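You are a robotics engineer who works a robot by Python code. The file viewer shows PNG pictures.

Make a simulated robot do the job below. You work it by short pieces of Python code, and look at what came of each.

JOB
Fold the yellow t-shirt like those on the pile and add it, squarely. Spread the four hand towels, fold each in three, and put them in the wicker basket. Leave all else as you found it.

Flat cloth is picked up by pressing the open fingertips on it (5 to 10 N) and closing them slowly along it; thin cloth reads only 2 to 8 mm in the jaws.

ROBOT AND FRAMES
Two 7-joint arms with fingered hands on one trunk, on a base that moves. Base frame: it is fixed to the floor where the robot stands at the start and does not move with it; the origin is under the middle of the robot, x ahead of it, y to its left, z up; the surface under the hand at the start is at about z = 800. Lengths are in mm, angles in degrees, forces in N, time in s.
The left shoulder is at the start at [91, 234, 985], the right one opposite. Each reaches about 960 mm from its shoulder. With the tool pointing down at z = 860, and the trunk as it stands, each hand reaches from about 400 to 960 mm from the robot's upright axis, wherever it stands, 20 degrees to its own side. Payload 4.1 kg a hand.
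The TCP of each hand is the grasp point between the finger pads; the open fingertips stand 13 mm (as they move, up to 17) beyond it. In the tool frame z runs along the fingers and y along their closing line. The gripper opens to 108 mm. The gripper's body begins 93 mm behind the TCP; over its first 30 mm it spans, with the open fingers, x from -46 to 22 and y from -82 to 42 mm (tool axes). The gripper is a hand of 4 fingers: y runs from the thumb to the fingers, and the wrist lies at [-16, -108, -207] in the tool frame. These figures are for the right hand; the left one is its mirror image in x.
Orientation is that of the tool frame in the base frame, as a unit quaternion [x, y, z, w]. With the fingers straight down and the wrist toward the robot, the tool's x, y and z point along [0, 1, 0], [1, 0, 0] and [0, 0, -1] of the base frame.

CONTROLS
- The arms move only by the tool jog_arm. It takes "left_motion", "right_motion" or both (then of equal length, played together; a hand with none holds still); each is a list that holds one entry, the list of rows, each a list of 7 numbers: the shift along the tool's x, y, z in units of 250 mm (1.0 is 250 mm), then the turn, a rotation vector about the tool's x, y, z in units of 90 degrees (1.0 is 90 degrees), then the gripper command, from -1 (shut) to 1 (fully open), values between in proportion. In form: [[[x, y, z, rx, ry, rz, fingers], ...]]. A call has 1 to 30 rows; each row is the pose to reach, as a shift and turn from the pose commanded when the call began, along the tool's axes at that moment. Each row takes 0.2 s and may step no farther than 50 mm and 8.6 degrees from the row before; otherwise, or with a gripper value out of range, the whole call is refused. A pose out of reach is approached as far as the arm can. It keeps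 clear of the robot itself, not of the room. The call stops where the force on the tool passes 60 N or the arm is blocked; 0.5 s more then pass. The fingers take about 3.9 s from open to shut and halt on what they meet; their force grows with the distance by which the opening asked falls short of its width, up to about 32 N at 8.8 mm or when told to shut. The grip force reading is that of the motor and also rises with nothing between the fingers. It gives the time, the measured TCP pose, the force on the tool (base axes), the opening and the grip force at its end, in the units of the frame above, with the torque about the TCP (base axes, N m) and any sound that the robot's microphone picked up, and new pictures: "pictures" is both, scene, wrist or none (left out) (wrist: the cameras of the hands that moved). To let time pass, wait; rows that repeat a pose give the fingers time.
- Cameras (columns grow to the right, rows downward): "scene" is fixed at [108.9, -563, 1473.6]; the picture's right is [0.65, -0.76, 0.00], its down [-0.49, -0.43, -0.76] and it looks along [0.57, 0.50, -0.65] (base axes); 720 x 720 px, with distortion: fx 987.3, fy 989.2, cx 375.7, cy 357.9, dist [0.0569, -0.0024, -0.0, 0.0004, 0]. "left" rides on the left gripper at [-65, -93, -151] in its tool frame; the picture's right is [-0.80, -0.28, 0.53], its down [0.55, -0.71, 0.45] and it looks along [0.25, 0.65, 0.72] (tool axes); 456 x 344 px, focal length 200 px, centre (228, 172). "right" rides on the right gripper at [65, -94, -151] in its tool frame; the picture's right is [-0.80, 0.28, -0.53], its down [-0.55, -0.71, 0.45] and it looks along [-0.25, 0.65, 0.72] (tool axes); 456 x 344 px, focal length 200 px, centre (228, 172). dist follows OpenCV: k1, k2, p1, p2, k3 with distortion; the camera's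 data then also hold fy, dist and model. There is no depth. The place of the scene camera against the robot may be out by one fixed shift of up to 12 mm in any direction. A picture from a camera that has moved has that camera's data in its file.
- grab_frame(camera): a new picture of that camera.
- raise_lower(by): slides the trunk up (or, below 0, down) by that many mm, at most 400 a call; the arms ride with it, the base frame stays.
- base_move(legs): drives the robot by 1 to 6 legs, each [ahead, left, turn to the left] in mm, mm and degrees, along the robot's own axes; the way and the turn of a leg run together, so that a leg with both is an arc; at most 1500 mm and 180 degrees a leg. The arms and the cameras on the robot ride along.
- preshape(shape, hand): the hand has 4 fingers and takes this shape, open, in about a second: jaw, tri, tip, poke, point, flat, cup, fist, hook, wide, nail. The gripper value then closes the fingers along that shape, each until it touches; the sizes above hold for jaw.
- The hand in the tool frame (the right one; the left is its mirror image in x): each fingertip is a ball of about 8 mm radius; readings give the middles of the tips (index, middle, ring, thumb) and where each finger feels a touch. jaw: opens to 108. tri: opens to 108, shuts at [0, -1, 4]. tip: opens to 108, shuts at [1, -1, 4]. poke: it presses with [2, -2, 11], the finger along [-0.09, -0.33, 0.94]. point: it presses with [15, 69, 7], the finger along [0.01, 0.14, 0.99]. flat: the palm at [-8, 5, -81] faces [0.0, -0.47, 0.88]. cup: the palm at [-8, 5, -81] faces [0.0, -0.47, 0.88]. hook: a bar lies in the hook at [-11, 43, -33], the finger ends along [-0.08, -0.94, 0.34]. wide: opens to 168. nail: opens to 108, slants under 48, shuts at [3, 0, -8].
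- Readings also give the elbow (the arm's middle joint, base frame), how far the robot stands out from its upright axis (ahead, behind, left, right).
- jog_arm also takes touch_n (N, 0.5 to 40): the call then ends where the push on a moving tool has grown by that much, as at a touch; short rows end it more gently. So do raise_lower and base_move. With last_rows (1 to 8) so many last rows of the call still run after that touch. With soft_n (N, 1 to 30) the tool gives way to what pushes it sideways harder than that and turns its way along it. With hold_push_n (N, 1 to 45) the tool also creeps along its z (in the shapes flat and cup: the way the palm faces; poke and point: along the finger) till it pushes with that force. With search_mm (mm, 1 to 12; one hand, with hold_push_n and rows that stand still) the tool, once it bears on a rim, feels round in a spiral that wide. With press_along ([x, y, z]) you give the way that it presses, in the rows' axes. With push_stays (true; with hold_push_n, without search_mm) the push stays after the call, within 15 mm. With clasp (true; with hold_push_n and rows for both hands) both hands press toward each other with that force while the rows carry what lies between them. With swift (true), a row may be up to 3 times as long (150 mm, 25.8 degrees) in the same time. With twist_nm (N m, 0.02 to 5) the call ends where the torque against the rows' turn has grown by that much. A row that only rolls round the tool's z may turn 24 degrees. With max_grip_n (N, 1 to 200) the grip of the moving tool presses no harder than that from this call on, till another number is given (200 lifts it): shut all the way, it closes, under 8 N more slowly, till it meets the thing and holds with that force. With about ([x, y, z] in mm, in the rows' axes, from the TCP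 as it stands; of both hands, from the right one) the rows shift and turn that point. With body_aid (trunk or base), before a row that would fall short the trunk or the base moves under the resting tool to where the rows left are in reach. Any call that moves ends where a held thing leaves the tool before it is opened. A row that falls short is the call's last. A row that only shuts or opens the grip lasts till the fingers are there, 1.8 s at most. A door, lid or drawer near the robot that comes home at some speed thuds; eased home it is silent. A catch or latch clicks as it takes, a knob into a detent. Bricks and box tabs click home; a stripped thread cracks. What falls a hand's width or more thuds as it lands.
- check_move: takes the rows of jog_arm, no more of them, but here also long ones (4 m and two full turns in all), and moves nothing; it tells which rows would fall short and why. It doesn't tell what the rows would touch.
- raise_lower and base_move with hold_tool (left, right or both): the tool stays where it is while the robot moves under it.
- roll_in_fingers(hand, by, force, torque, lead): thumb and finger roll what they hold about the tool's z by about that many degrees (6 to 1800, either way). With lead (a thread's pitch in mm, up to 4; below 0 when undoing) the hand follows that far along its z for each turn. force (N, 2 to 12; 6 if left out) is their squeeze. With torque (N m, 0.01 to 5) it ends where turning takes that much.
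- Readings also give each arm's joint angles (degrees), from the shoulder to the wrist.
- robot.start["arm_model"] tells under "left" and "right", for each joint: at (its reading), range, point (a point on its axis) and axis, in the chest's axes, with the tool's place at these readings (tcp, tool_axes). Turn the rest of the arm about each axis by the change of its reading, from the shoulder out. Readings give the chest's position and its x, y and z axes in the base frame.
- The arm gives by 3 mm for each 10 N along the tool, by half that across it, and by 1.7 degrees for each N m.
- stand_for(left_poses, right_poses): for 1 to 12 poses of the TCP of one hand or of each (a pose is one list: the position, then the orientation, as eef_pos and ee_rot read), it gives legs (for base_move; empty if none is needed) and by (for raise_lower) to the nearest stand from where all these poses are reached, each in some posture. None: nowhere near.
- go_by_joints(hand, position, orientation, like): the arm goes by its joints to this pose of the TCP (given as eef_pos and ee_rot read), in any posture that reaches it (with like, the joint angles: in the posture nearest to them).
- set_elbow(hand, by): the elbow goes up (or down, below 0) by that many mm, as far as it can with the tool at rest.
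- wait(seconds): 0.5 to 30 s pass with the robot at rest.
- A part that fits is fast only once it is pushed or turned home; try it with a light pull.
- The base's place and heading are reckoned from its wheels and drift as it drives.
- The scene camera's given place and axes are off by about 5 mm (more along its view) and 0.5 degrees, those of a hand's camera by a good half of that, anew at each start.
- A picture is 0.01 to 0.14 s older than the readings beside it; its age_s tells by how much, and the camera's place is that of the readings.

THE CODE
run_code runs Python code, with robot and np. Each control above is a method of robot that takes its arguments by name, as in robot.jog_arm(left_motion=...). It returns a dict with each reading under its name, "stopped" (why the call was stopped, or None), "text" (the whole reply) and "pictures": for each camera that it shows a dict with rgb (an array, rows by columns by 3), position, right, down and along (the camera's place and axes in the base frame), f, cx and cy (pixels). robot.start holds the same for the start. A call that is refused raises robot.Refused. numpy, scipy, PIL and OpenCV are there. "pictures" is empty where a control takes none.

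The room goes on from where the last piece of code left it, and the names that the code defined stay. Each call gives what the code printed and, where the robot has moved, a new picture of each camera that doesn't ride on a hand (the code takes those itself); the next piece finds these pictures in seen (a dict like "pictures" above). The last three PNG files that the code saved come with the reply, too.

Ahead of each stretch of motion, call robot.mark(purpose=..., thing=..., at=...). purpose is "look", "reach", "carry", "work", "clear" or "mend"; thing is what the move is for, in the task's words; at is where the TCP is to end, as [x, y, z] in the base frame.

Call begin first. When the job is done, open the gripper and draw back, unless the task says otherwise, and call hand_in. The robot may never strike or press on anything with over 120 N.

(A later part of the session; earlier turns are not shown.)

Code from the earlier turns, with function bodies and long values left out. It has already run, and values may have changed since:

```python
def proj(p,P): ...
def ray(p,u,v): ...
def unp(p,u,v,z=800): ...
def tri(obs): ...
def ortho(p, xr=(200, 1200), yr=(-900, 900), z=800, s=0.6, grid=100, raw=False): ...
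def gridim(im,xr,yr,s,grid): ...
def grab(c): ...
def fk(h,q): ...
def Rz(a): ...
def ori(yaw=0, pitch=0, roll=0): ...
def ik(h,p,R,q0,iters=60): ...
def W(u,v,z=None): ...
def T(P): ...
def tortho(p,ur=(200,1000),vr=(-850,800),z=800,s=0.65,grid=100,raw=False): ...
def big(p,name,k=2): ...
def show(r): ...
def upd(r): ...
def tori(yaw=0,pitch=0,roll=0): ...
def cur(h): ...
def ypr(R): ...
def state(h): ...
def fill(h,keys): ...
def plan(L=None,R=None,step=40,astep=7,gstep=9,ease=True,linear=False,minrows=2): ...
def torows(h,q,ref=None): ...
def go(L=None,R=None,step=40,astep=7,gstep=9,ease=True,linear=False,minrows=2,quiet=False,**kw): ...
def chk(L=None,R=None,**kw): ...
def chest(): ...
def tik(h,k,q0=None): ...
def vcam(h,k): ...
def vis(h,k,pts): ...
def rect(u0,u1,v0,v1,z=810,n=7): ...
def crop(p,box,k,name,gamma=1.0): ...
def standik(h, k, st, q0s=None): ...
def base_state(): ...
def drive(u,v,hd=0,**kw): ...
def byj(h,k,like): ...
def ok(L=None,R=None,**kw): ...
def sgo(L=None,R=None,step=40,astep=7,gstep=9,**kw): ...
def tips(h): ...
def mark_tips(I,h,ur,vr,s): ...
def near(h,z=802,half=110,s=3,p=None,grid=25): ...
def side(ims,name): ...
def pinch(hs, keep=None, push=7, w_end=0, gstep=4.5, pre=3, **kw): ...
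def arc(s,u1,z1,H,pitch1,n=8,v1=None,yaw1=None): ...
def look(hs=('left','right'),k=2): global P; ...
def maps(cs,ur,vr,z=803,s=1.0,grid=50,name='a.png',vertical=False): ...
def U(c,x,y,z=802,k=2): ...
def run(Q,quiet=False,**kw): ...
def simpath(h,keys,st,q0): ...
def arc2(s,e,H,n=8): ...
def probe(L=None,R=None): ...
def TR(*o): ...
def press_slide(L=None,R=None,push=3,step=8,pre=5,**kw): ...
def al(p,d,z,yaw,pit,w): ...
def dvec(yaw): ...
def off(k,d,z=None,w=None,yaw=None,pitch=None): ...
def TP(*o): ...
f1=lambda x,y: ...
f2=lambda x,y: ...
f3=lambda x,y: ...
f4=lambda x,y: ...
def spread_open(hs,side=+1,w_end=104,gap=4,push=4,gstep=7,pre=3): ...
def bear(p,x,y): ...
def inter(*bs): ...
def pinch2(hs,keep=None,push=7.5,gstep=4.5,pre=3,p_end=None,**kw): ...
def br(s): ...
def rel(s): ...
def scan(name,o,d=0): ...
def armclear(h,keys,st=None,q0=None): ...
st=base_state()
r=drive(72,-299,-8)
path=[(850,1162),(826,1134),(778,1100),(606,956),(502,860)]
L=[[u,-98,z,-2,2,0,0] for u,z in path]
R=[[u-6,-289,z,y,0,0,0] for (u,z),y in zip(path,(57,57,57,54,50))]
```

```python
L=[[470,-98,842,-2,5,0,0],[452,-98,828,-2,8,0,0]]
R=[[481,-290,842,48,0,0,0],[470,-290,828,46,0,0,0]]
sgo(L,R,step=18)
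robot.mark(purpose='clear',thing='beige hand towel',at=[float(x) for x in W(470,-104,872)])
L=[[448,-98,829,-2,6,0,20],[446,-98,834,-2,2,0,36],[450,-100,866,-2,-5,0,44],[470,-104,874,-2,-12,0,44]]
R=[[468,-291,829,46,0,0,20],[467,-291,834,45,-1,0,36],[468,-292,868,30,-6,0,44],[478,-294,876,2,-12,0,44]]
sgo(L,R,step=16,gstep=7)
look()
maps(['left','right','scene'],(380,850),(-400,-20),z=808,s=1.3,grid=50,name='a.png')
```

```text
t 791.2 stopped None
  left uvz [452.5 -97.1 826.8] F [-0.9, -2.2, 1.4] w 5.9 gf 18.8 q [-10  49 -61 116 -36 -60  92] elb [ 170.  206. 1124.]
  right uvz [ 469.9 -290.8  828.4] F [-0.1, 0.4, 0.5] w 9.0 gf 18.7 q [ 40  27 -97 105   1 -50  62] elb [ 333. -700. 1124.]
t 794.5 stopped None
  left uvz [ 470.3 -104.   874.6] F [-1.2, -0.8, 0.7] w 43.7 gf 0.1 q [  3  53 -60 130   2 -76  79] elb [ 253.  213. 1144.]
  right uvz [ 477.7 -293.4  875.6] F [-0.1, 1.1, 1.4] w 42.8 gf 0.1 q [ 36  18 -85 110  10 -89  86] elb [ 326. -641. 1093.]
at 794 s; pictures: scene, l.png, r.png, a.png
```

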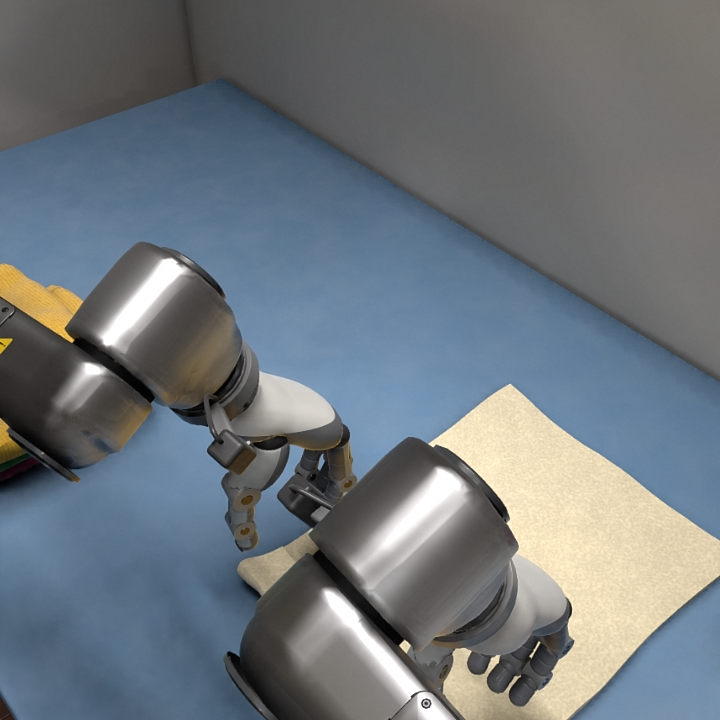

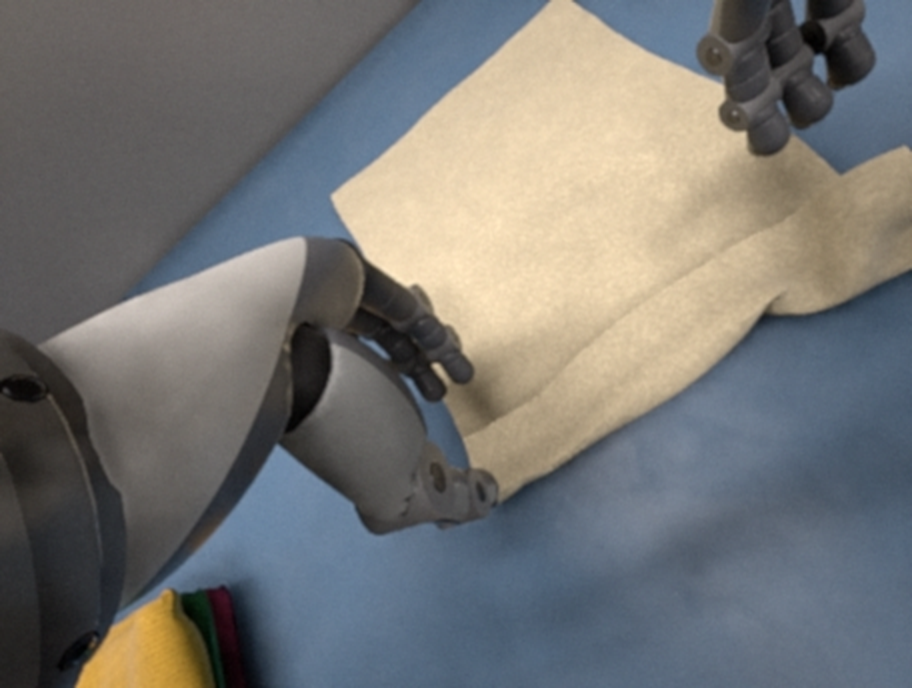

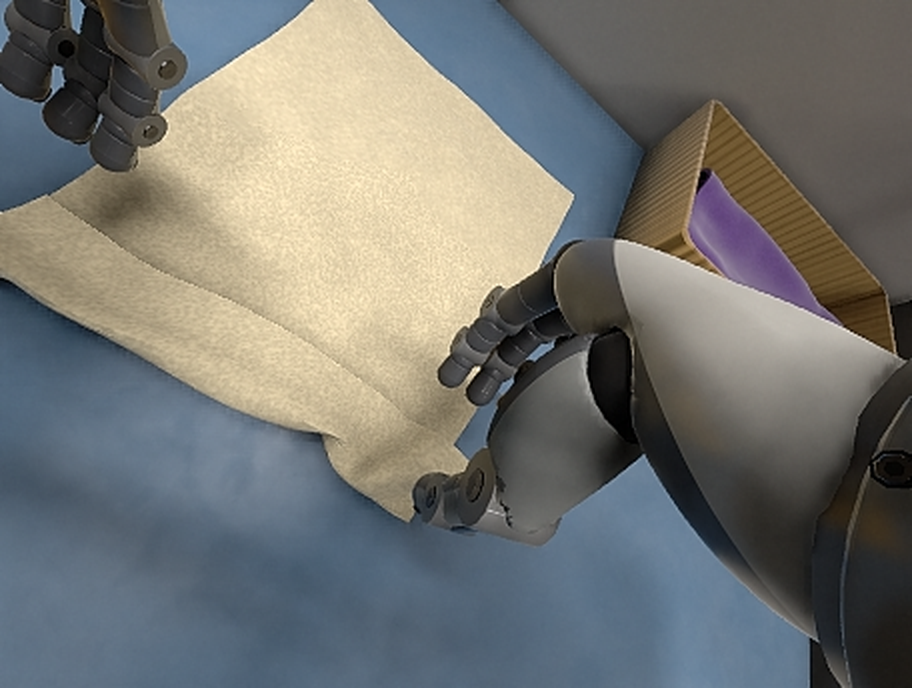

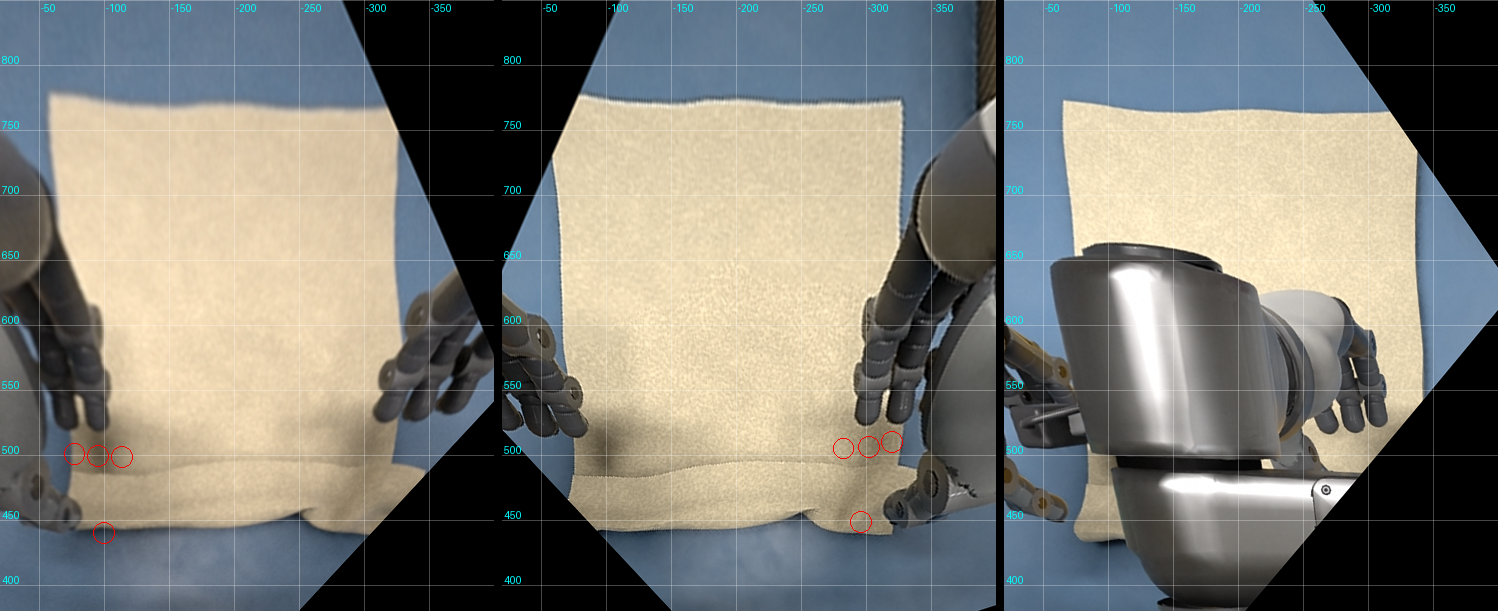

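```python
robot.mark(purpose='work',thing='beige hand towel, brush the near hem flat',at=[float(x) for x in W(360,-104,826)])
L=[[473,-104,845,-1,-12,0,44],[473,-104,824,-1,-12,0,44]]
R=[[479,-298,845,1,-12,0,44],[479,-298,824,1,-12,0,44]]
sgo(L,R,step=22)
L=[[435,-104,824,-1,-12,0,44],[398,-104,826,-1,-12,0,44],[364,-104,826,-1,-12,0,44]]
R=[[437,-299,824,1,-12,0,44],[396,-300,826,1,-12,0,44],[358,-300,826,1,-12,0,44]]
armclear('right',R)
sgo(L,R,step=12)
look()
maps(['left','right','scene'],(330,820),(-400,-20),z=803,s=1.3,grid=50,name='a.png')
```

```text
t 795.6 stopped None
  left uvz [ 472.1 -103.7  823.9] F [0.0, 0.4, 3.3] w 43.7 gf 0.0 q [  2  50 -60 120   0 -70  79] elb [ 245.  199. 1127.]
  right uvz [ 479.1 -297.9  823.5] F [0.0, 0.7, 0.9] w 42.8 gf 0.0 q [ 34  17 -88 101   8 -82  88] elb [ 313. -636. 1084.]
   right [ 437 -299  824    1  -12    0] [ 30  18 -90 106   4 -85  90] 0 elb [ 295. -644. 1074.] wr [ 375. -316. 1049.] rack 859 vmax -315
   right [ 396 -300  826    1  -12    0] [ 27  19 -93 110   0 -89  92] 0 elb [ 273. -650. 1064.] wr [ 334. -317. 1051.] rack 842 vmax -316
   right [ 358 -300  826    1  -12    0] [ 24  19 -96 113  -4 -91  94] 0 elb [ 253. -652. 1056.] wr [ 296. -317. 1051.] rack 827 vmax -317
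t 798.6 stopped None
  left uvz [ 364.5 -104.9  825.7] F [-0.9, 0.2, 1.7] w 44.0 gf 0.1 q [-10  50 -65 127 -15 -73  84] elb [ 170.  212. 1130.]
  right uvz [ 358.2 -300.4  826.6] F [0.4, 1.2, 0.9] w 42.8 gf 0.0 q [ 25  20 -96 113  -4 -91  94] elb [ 251. -653. 1056.]
at 799 s; pictures: scene, l.png, r.png, a.png
```

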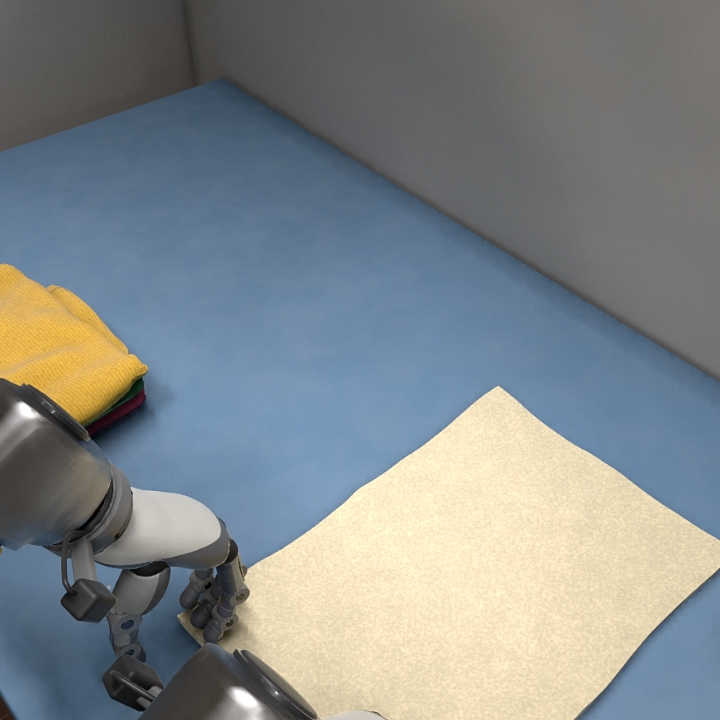

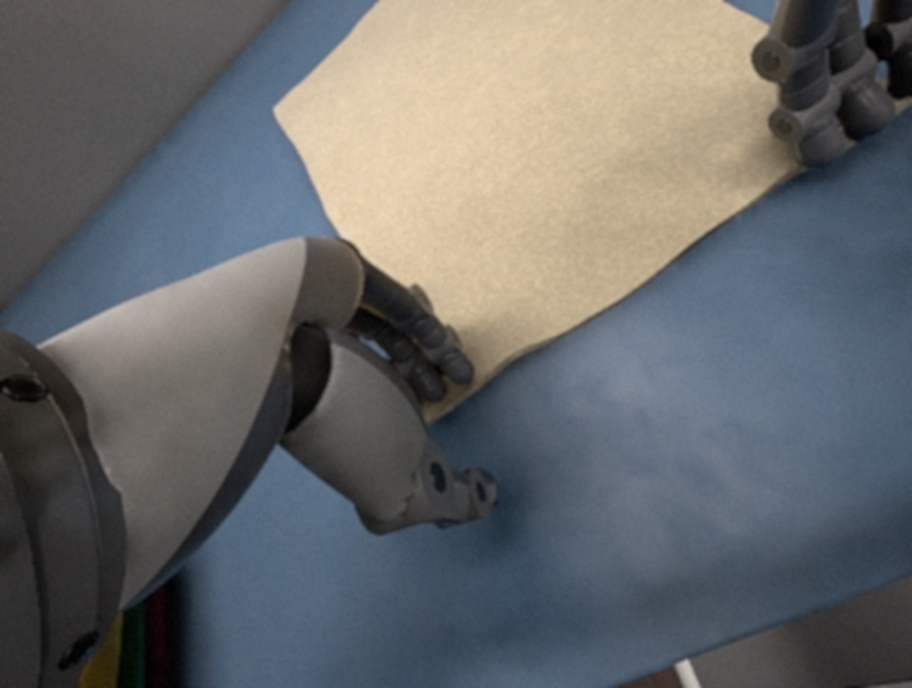

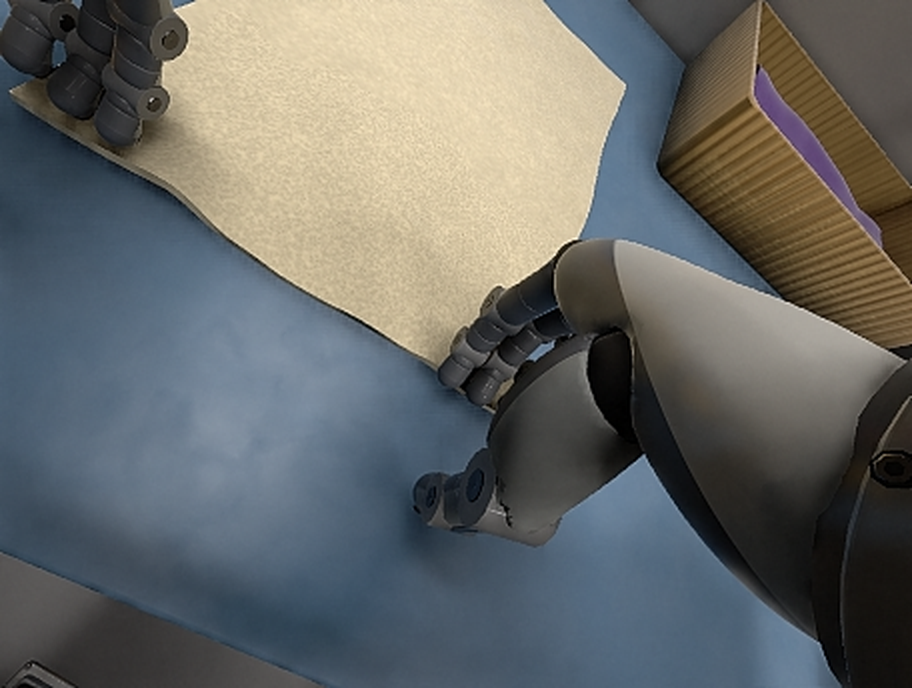

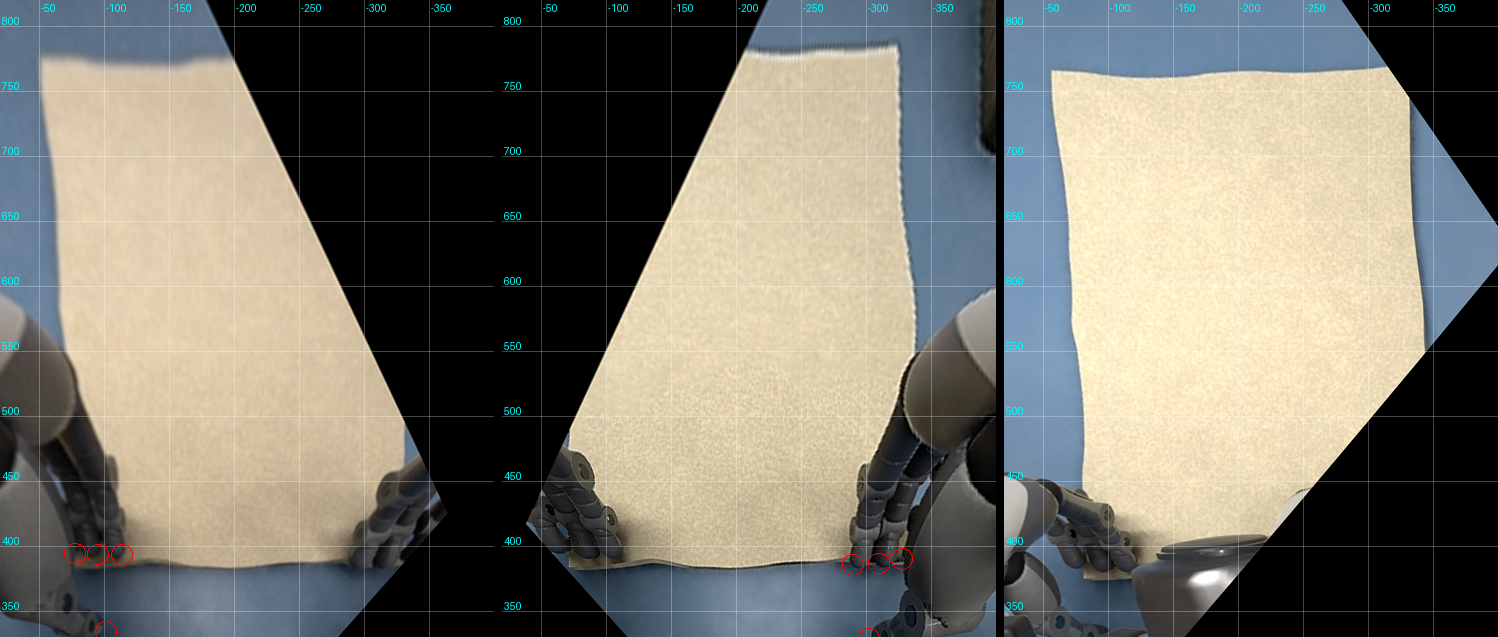

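```python
robot.mark(purpose='reach',thing='beige hand towel, near corners',at=[float(x) for x in W(423,-98,817)])
L=[[368,-103,848,0,-8,0,46],[403,-99,856,1,-1,0,48],[423,-98,840,1,3,0,48]]
R=[[363,-301,848,1,-8,0,46],[403,-306,856,1,-1,0,48],[425,-308,840,1,3,0,48]]
sgo(L,R,step=25)
look()
maps(['left','right'],(330,560),(-380,-20),z=803,s=2,grid=25,name='a.png')
```

```text
t 800.0 stopped None
  left uvz [422.5 -98.5 840.3] F [-0.6, 0.3, 0.6] w 47.6 gf 0.1 q [-11  49 -62 122 -31 -68  90] elb [ 163.  208. 1126.]
  right uvz [ 425.1 -308.2  840.2] F [-2.1, 0.5, 1.0] w 47.6 gf 0.1 q [ 28  21 -98 109 -17 -87  98] elb [ 271. -661. 1068.]
at 800 s; pictures: scene, l.png, r.png, a.png
```

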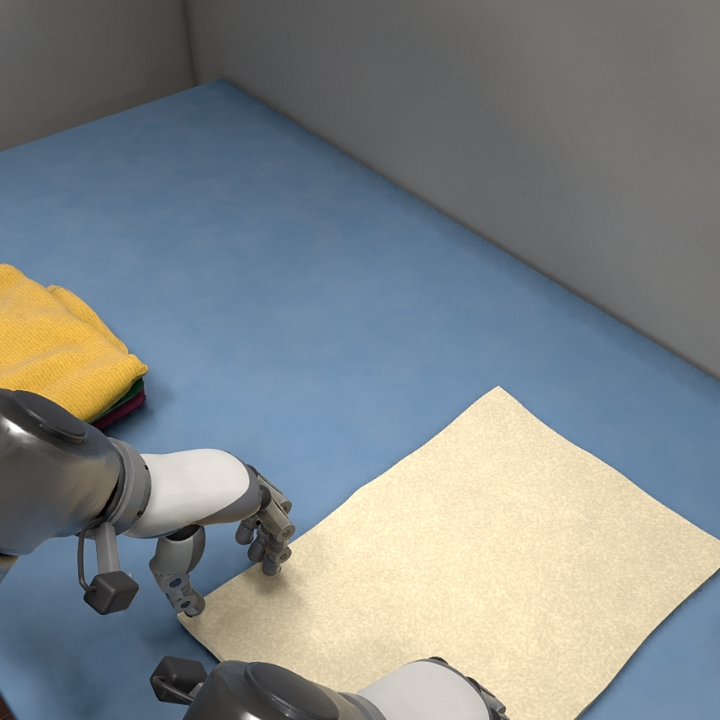

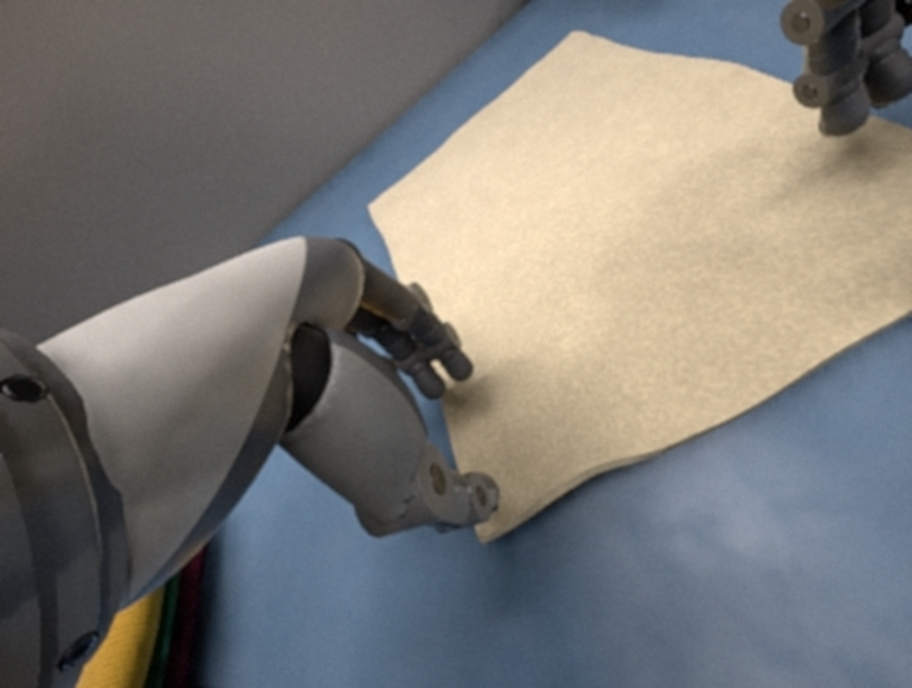

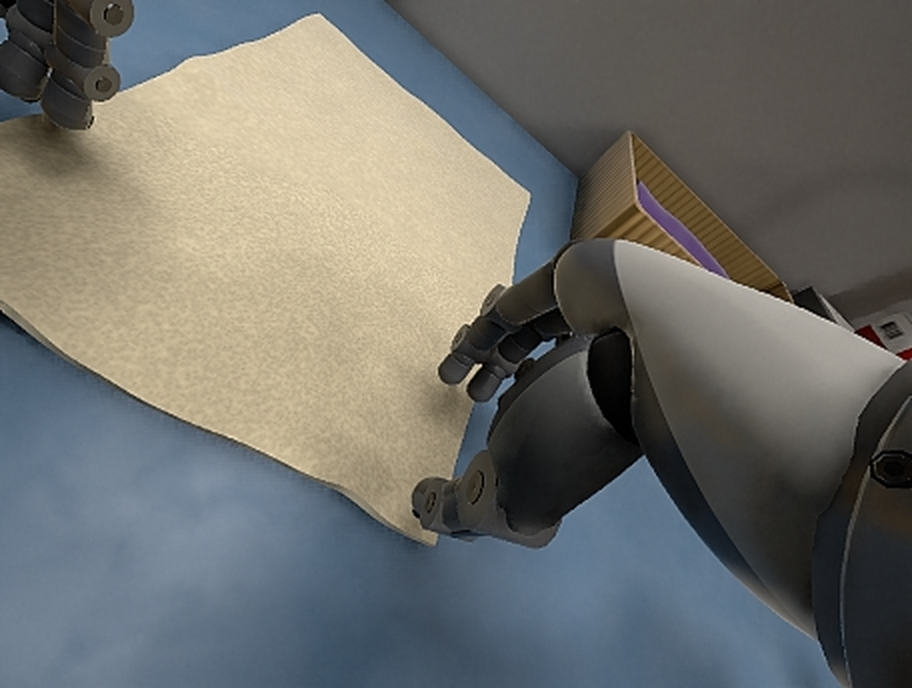

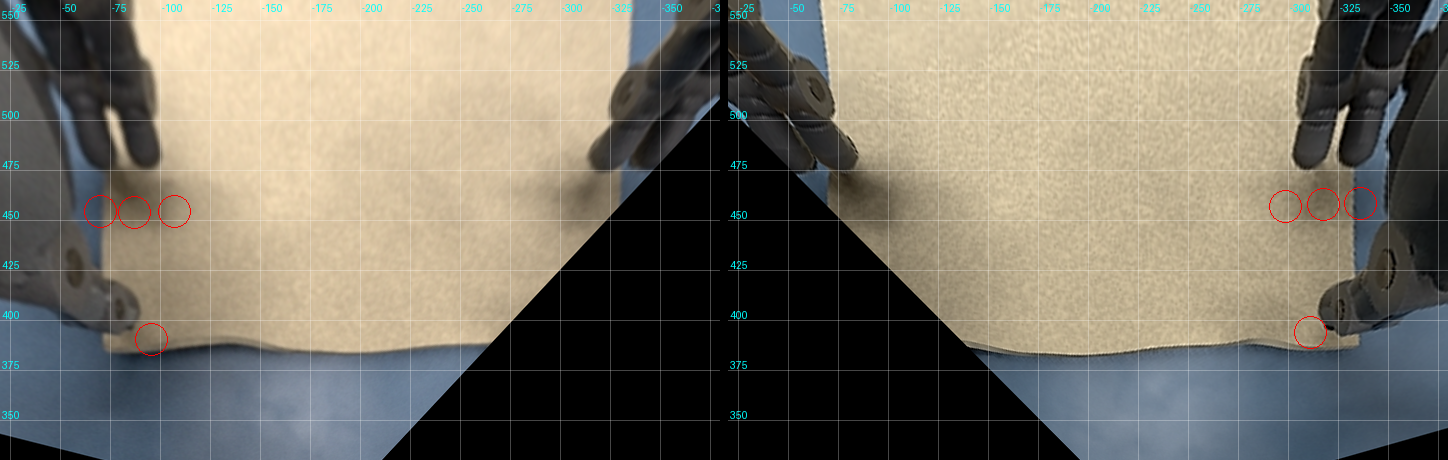

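```python
sgo([[423,-98,817,1,3,0,48]],[[424,-307,817,1,3,0,48]],step=15)
r=pinch2(['left','right'],keep={'left':0.8,'right':0.8},push=7.5,p_end=5,max_grip_n=19)
look()
maps(['left','right','scene'],(380,820),(-380,-20),z=803,s=1.35,grid=50,name='a.png')
```

```text
t 801.1 stopped None
  left uvz [423.4 -97.8 817.6] F [0.5, -0.3, 1.4] w 47.6 gf 0.1 q [-11  48 -62 118 -32 -64  92] elb [ 162.  202. 1121.]
  right uvz [ 423.8 -306.8  817.6] F [0.7, 0.5, 0.6] w 47.9 gf 0.1 q [ 27  20 -98 104 -17 -85  98] elb [ 265. -656. 1063.]
t 804.8 stopped None
  left uvz [440.8 -96.9 813.3] F [-2.0, -2.4, 5.6] w 12.9 gf 18.8 q [-10  47 -61 115 -33 -63  93] elb [ 165.  198. 1116.]
  right uvz [ 441.2 -305.8  813.9] F [-2.4, 1.8, 8.1] w 9.2 gf 19.0 q [ 27  20 -98 102 -19 -82  99] elb [ 267. -654. 1064.]
['left_fingertips: [[-7.8, 12.0, 3.7], [9.2, 13.0, 3.4], [27.5, 9.3, 0.0], [-2.2, -4.7, -0.1]]', 'right_fingertips: [[7.9, 10.1, 4.0], [-10.4, 10.5, 3.9], [-27.3, 6.4, 0.4], [2.8, -4.3, 0.3]]']
at 805 s; pictures: scene, l.png, r.png, a.png
```

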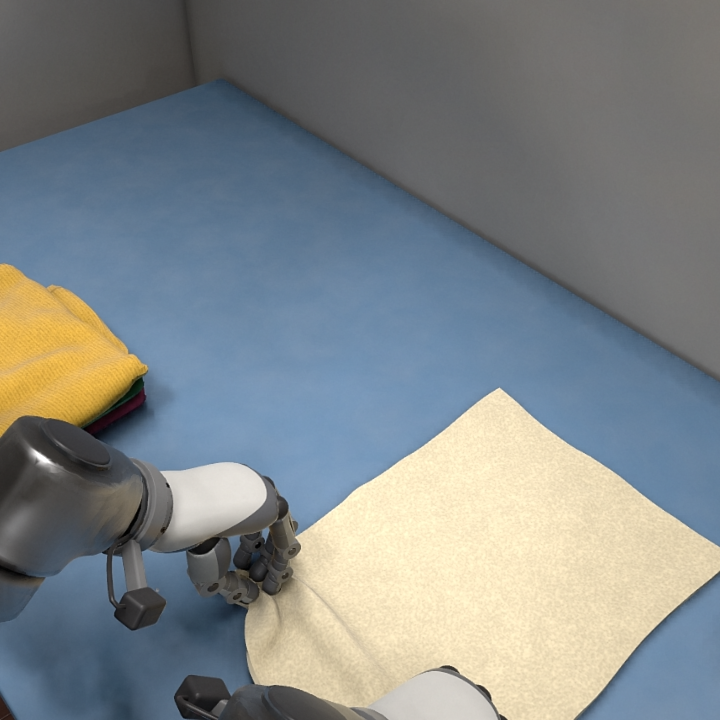

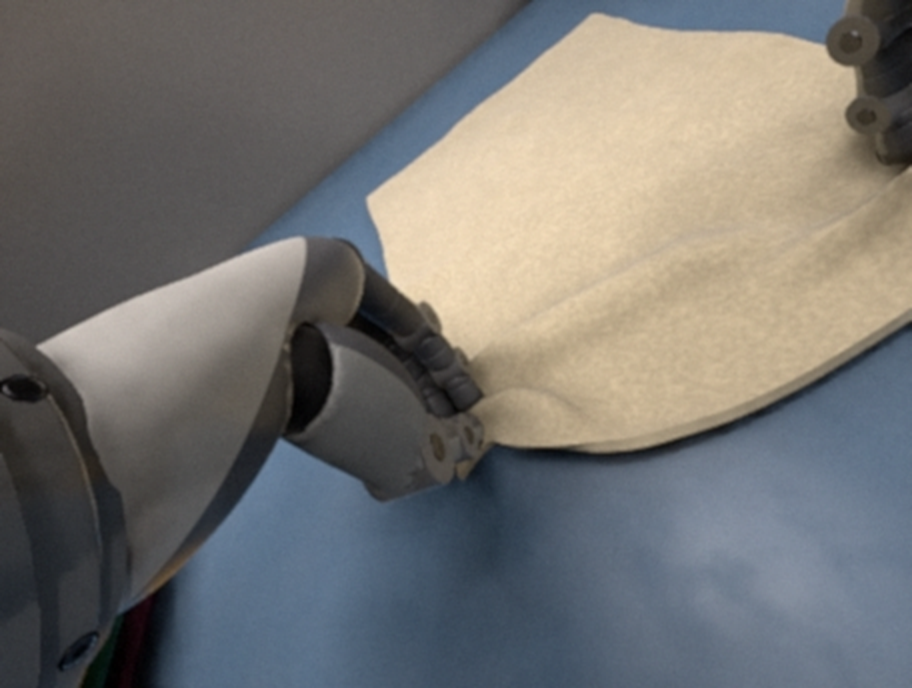

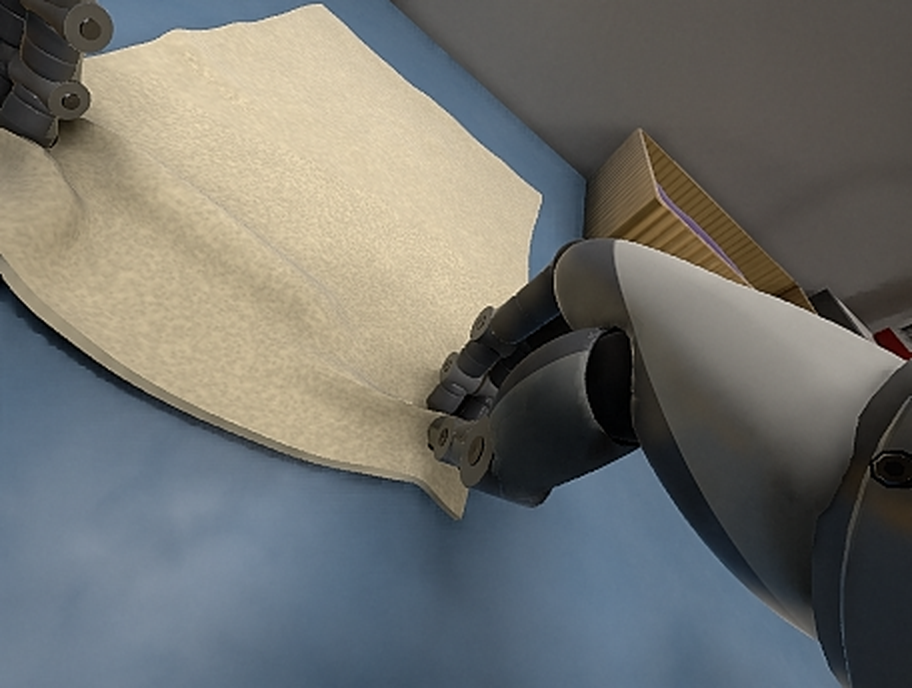

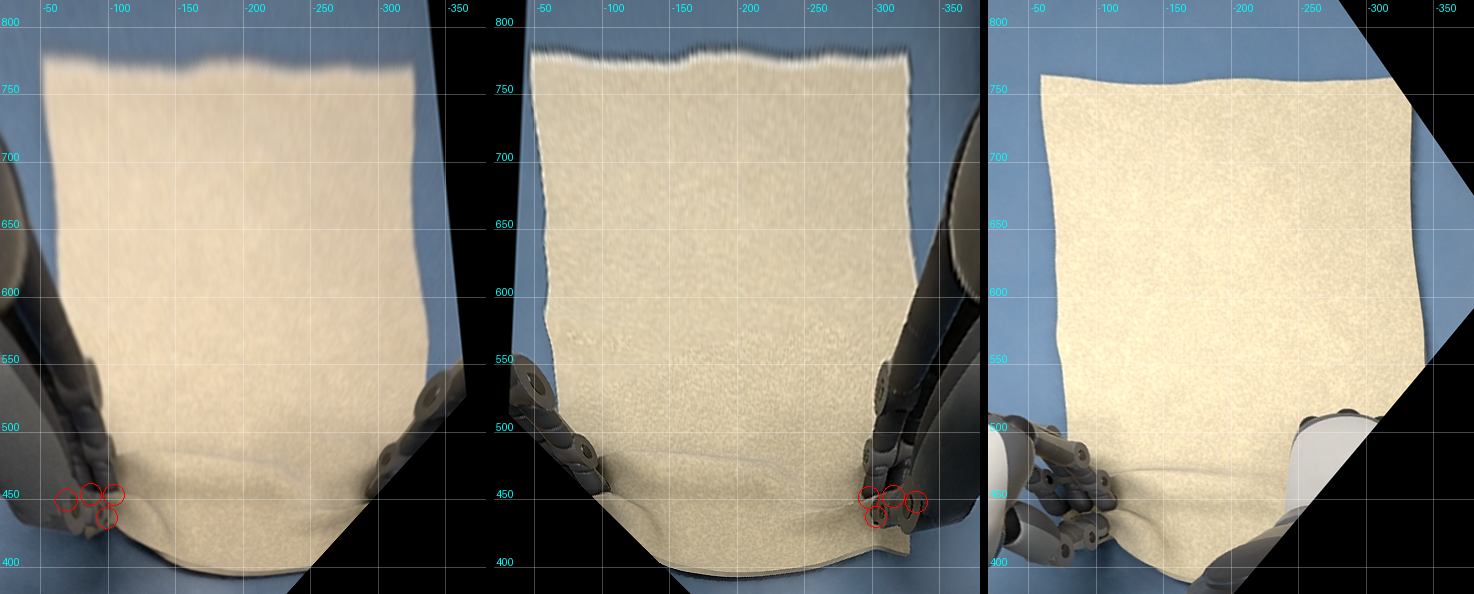

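```python
robot.mark(purpose='work',thing='beige hand towel, fold the near third',at=[float(x) for x in W(569,-90,834)])
L=arc2(state('left'),[569,-90,834,2,-14,0],42); R=arc2(state('right'),[570,-301,834,2,-14,0],42)
sgo(L,R,step=16)
look()
maps(['left','right','scene'],(420,820),(-380,-20),z=810,s=1.35,grid=50,name='a.png')
```

```text
t 807.8 stopped None
  left uvz [569.2 -91.2 835.8] F [-0.3, -0.9, 0.4] w 8.4 gf 18.7 q [ 13  50 -56 113  14 -70  75] elb [ 310.  186. 1138.]
  right uvz [ 570.3 -302.1  835.4] F [0.4, 0.9, 0.3] w 5.3 gf 19.4 q [ 41  15 -81  91  19 -77  80] elb [ 361. -618. 1113.]
at 808 s; pictures: scene, l.png, r.png, a.png
```

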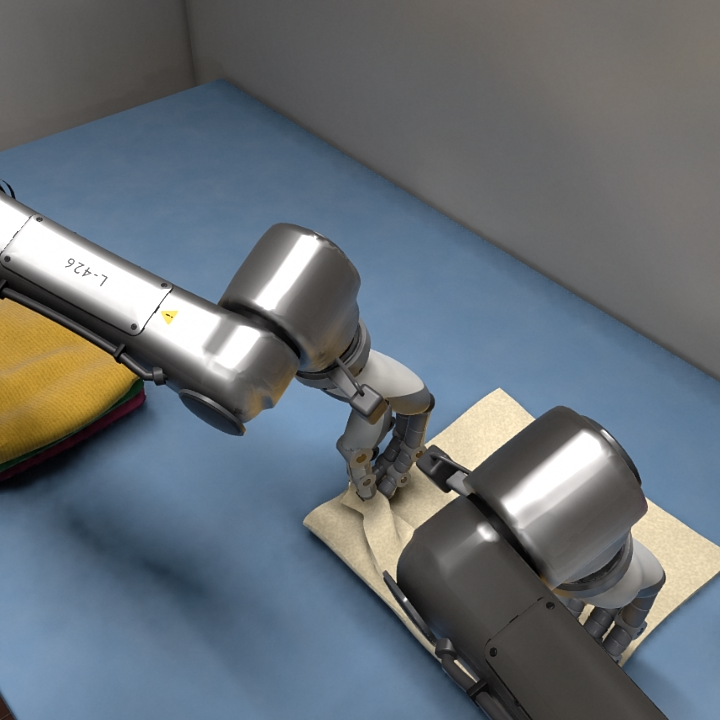

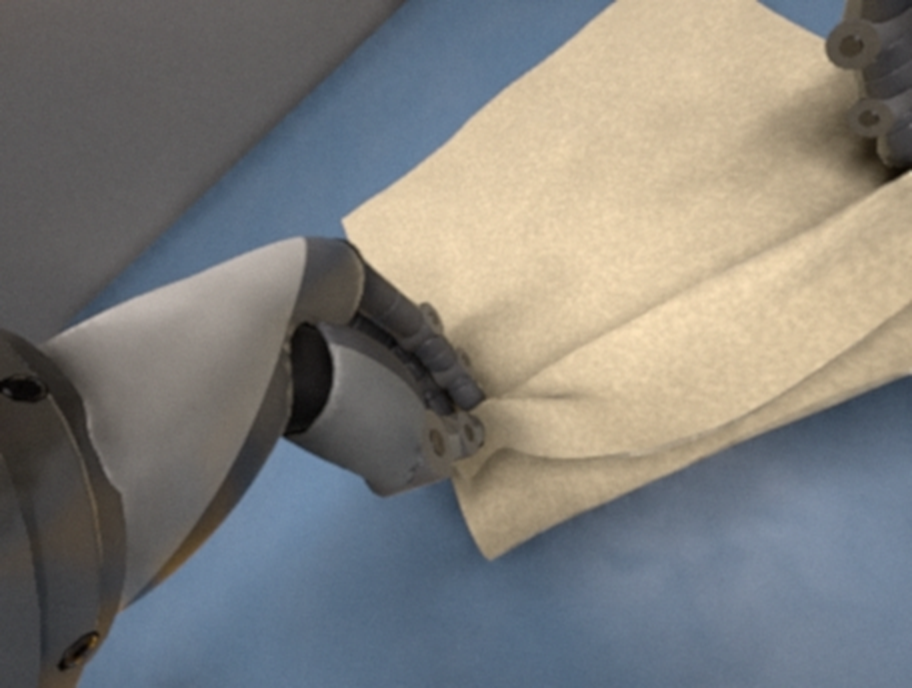

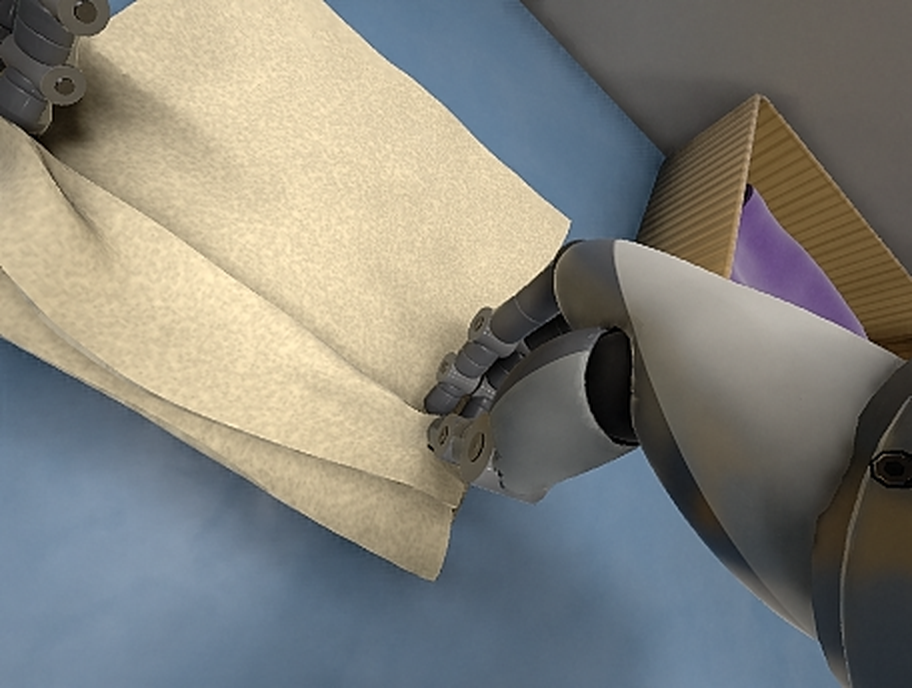

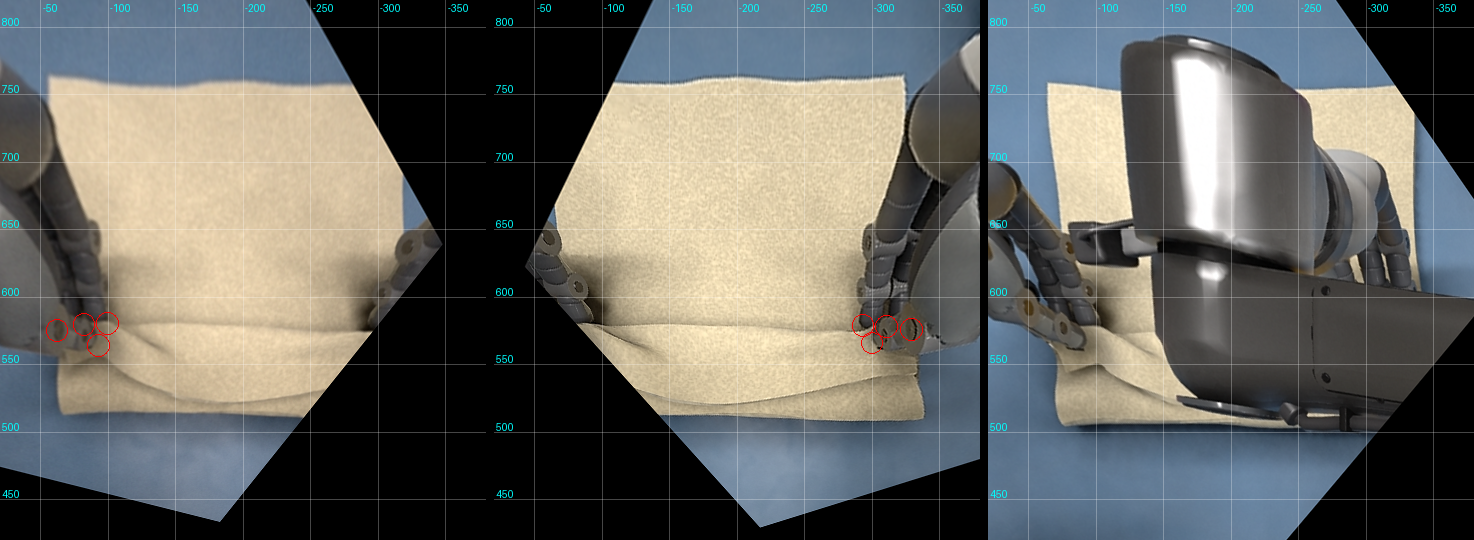

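```python
robot.mark(purpose='work',thing='beige hand towel, turn the folded hem forward',at=[float(x) for x in W(530,-92,824)])
sL=state('left'); sR=state('right')
def rel(s): return [off(s,0,z=836,w=14,pitch=-10),off(s,-1,z=840,w=28,pitch=-6),off(s,-6,z=868,w=28,pitch=0),off(s,-38,z=862,w=0,pitch=10)]
sgo(rel(sL),rel(sR),step=14,gstep=7)
look()
maps(['left','right','scene'],(440,700),(-380,-20),z=816,s=1.35,grid=25,name='a.png')
```

```text
t 810.8 stopped None
  left uvz [531.  -92.3 861.4] F [-0.3, -0.8, -0.2] w 0.8 gf 0.0 q [ -3  48 -56 117 -26 -65  88] elb [ 214.  197. 1118.]
  right uvz [ 532.2 -303.   861.6] F [-1.0, 0.7, 1.5] w 0.6 gf 0.1 q [ 33  19 -91 100 -16 -80  94] elb [ 309. -647. 1084.]
at 811 s; pictures: scene, l.png, r.png, a.png
```

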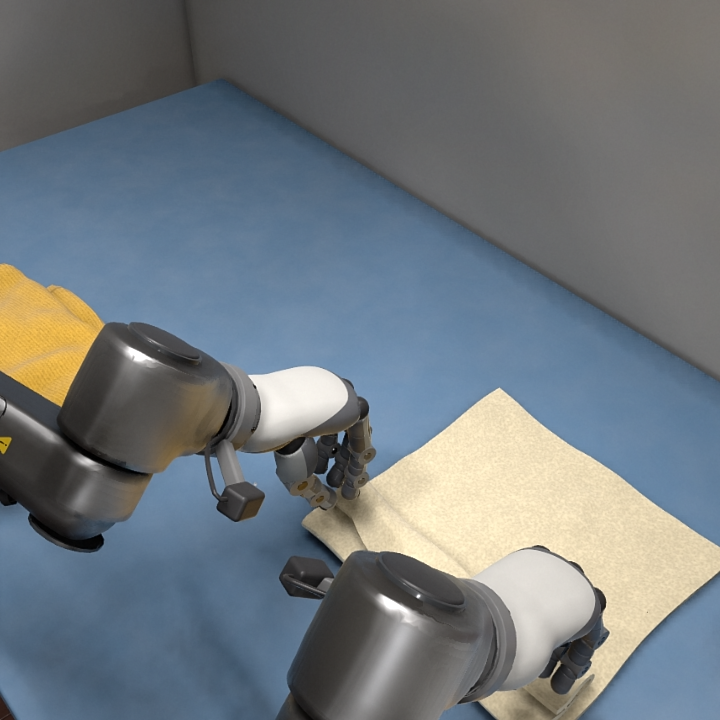

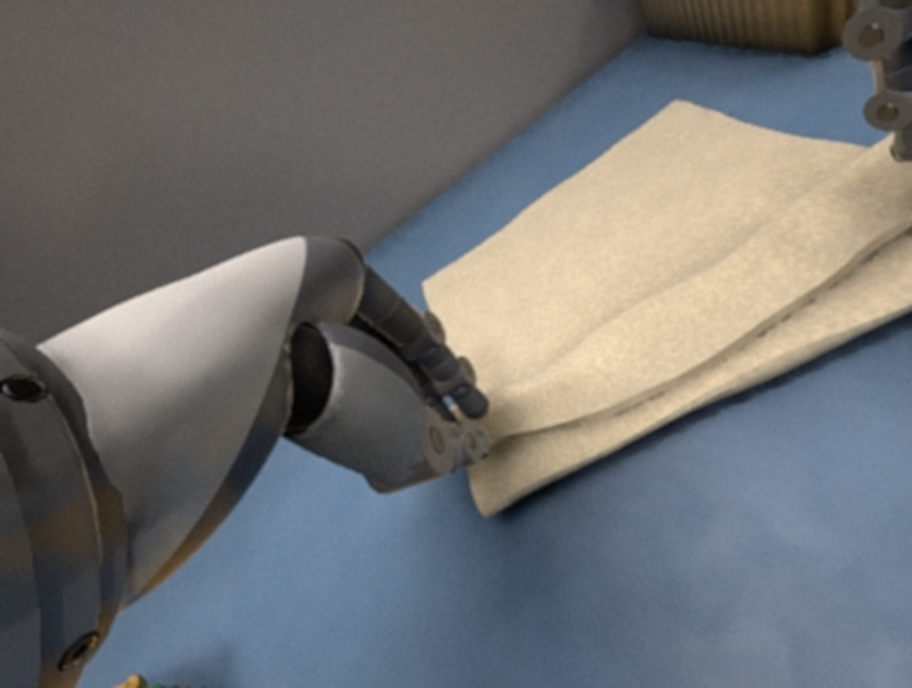

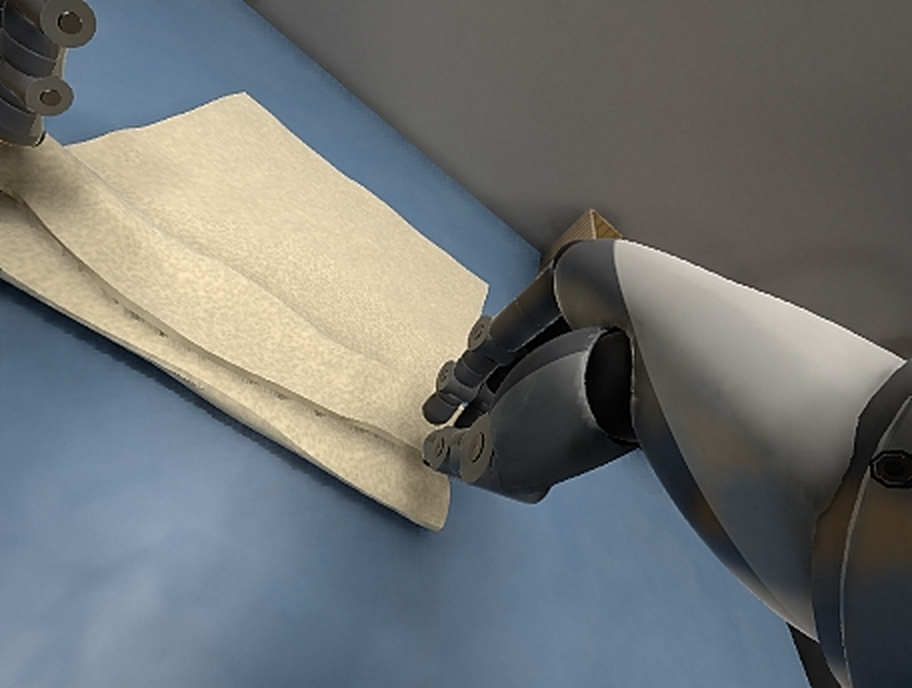

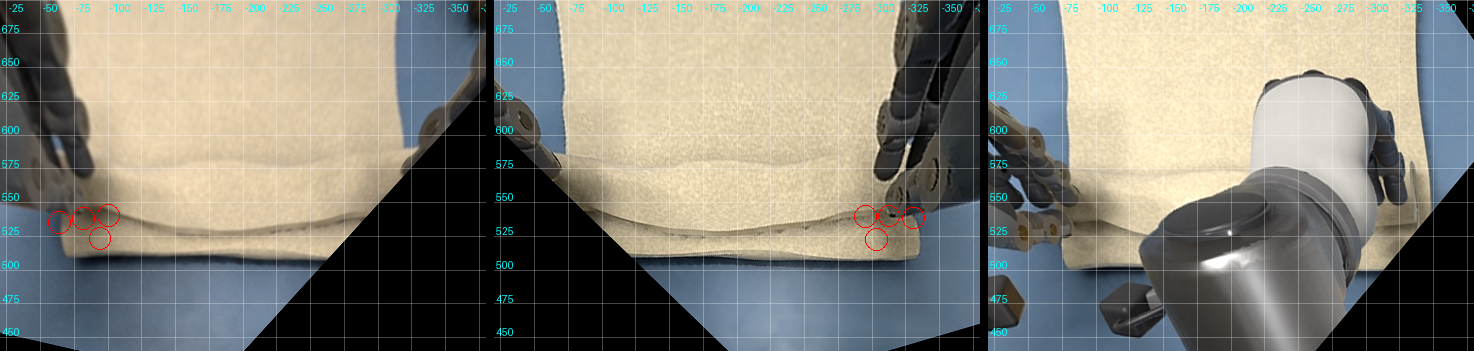

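```python
sgo([[527,-96,842,2,10,0,0],[527,-96,824,2,10,0,0]],[[526,-302,842,2,10,0,0],[526,-302,824,2,10,0,0]],step=14)
r=spread_open(['left','right'],side=-1,w_end=106,gap=3.5,push=5,gstep=6)
look()
maps(['left','right','scene'],(460,820),(-380,-20),z=808,s=1.35,grid=25,name='a.png')
```

```text
t 812.1 stopped None
  left uvz [527.3 -96.3 824.4] F [-0.1, -0.3, -0.3] w 0.0 gf 18.8 q [ -3  46 -57 110 -30 -60  91] elb [ 207.  184. 1106.]
  right uvz [ 526.  -302.1  823.8] F [-0.4, 0.6, 0.2] w 0.0 gf 19.4 q [ 32  18 -93  94 -19 -75  98] elb [ 300. -642. 1077.]
t 817.0 stopped None
  left uvz [580.3 -94.2 823.8] F [-0.6, -0.8, 0.8] w 87.9 gf 0.1 q [  5  46 -56 108 -12 -62  83] elb [ 263.  178. 1112.]
  right uvz [ 579.4 -300.3  824. ] F [-1.1, 0.4, 0.9] w 75.9 gf 0.0 q [ 37  16 -87  89  -3 -71  90] elb [ 334. -627. 1095.]
at 817 s; pictures: scene, l.png, r.png, a.png
```

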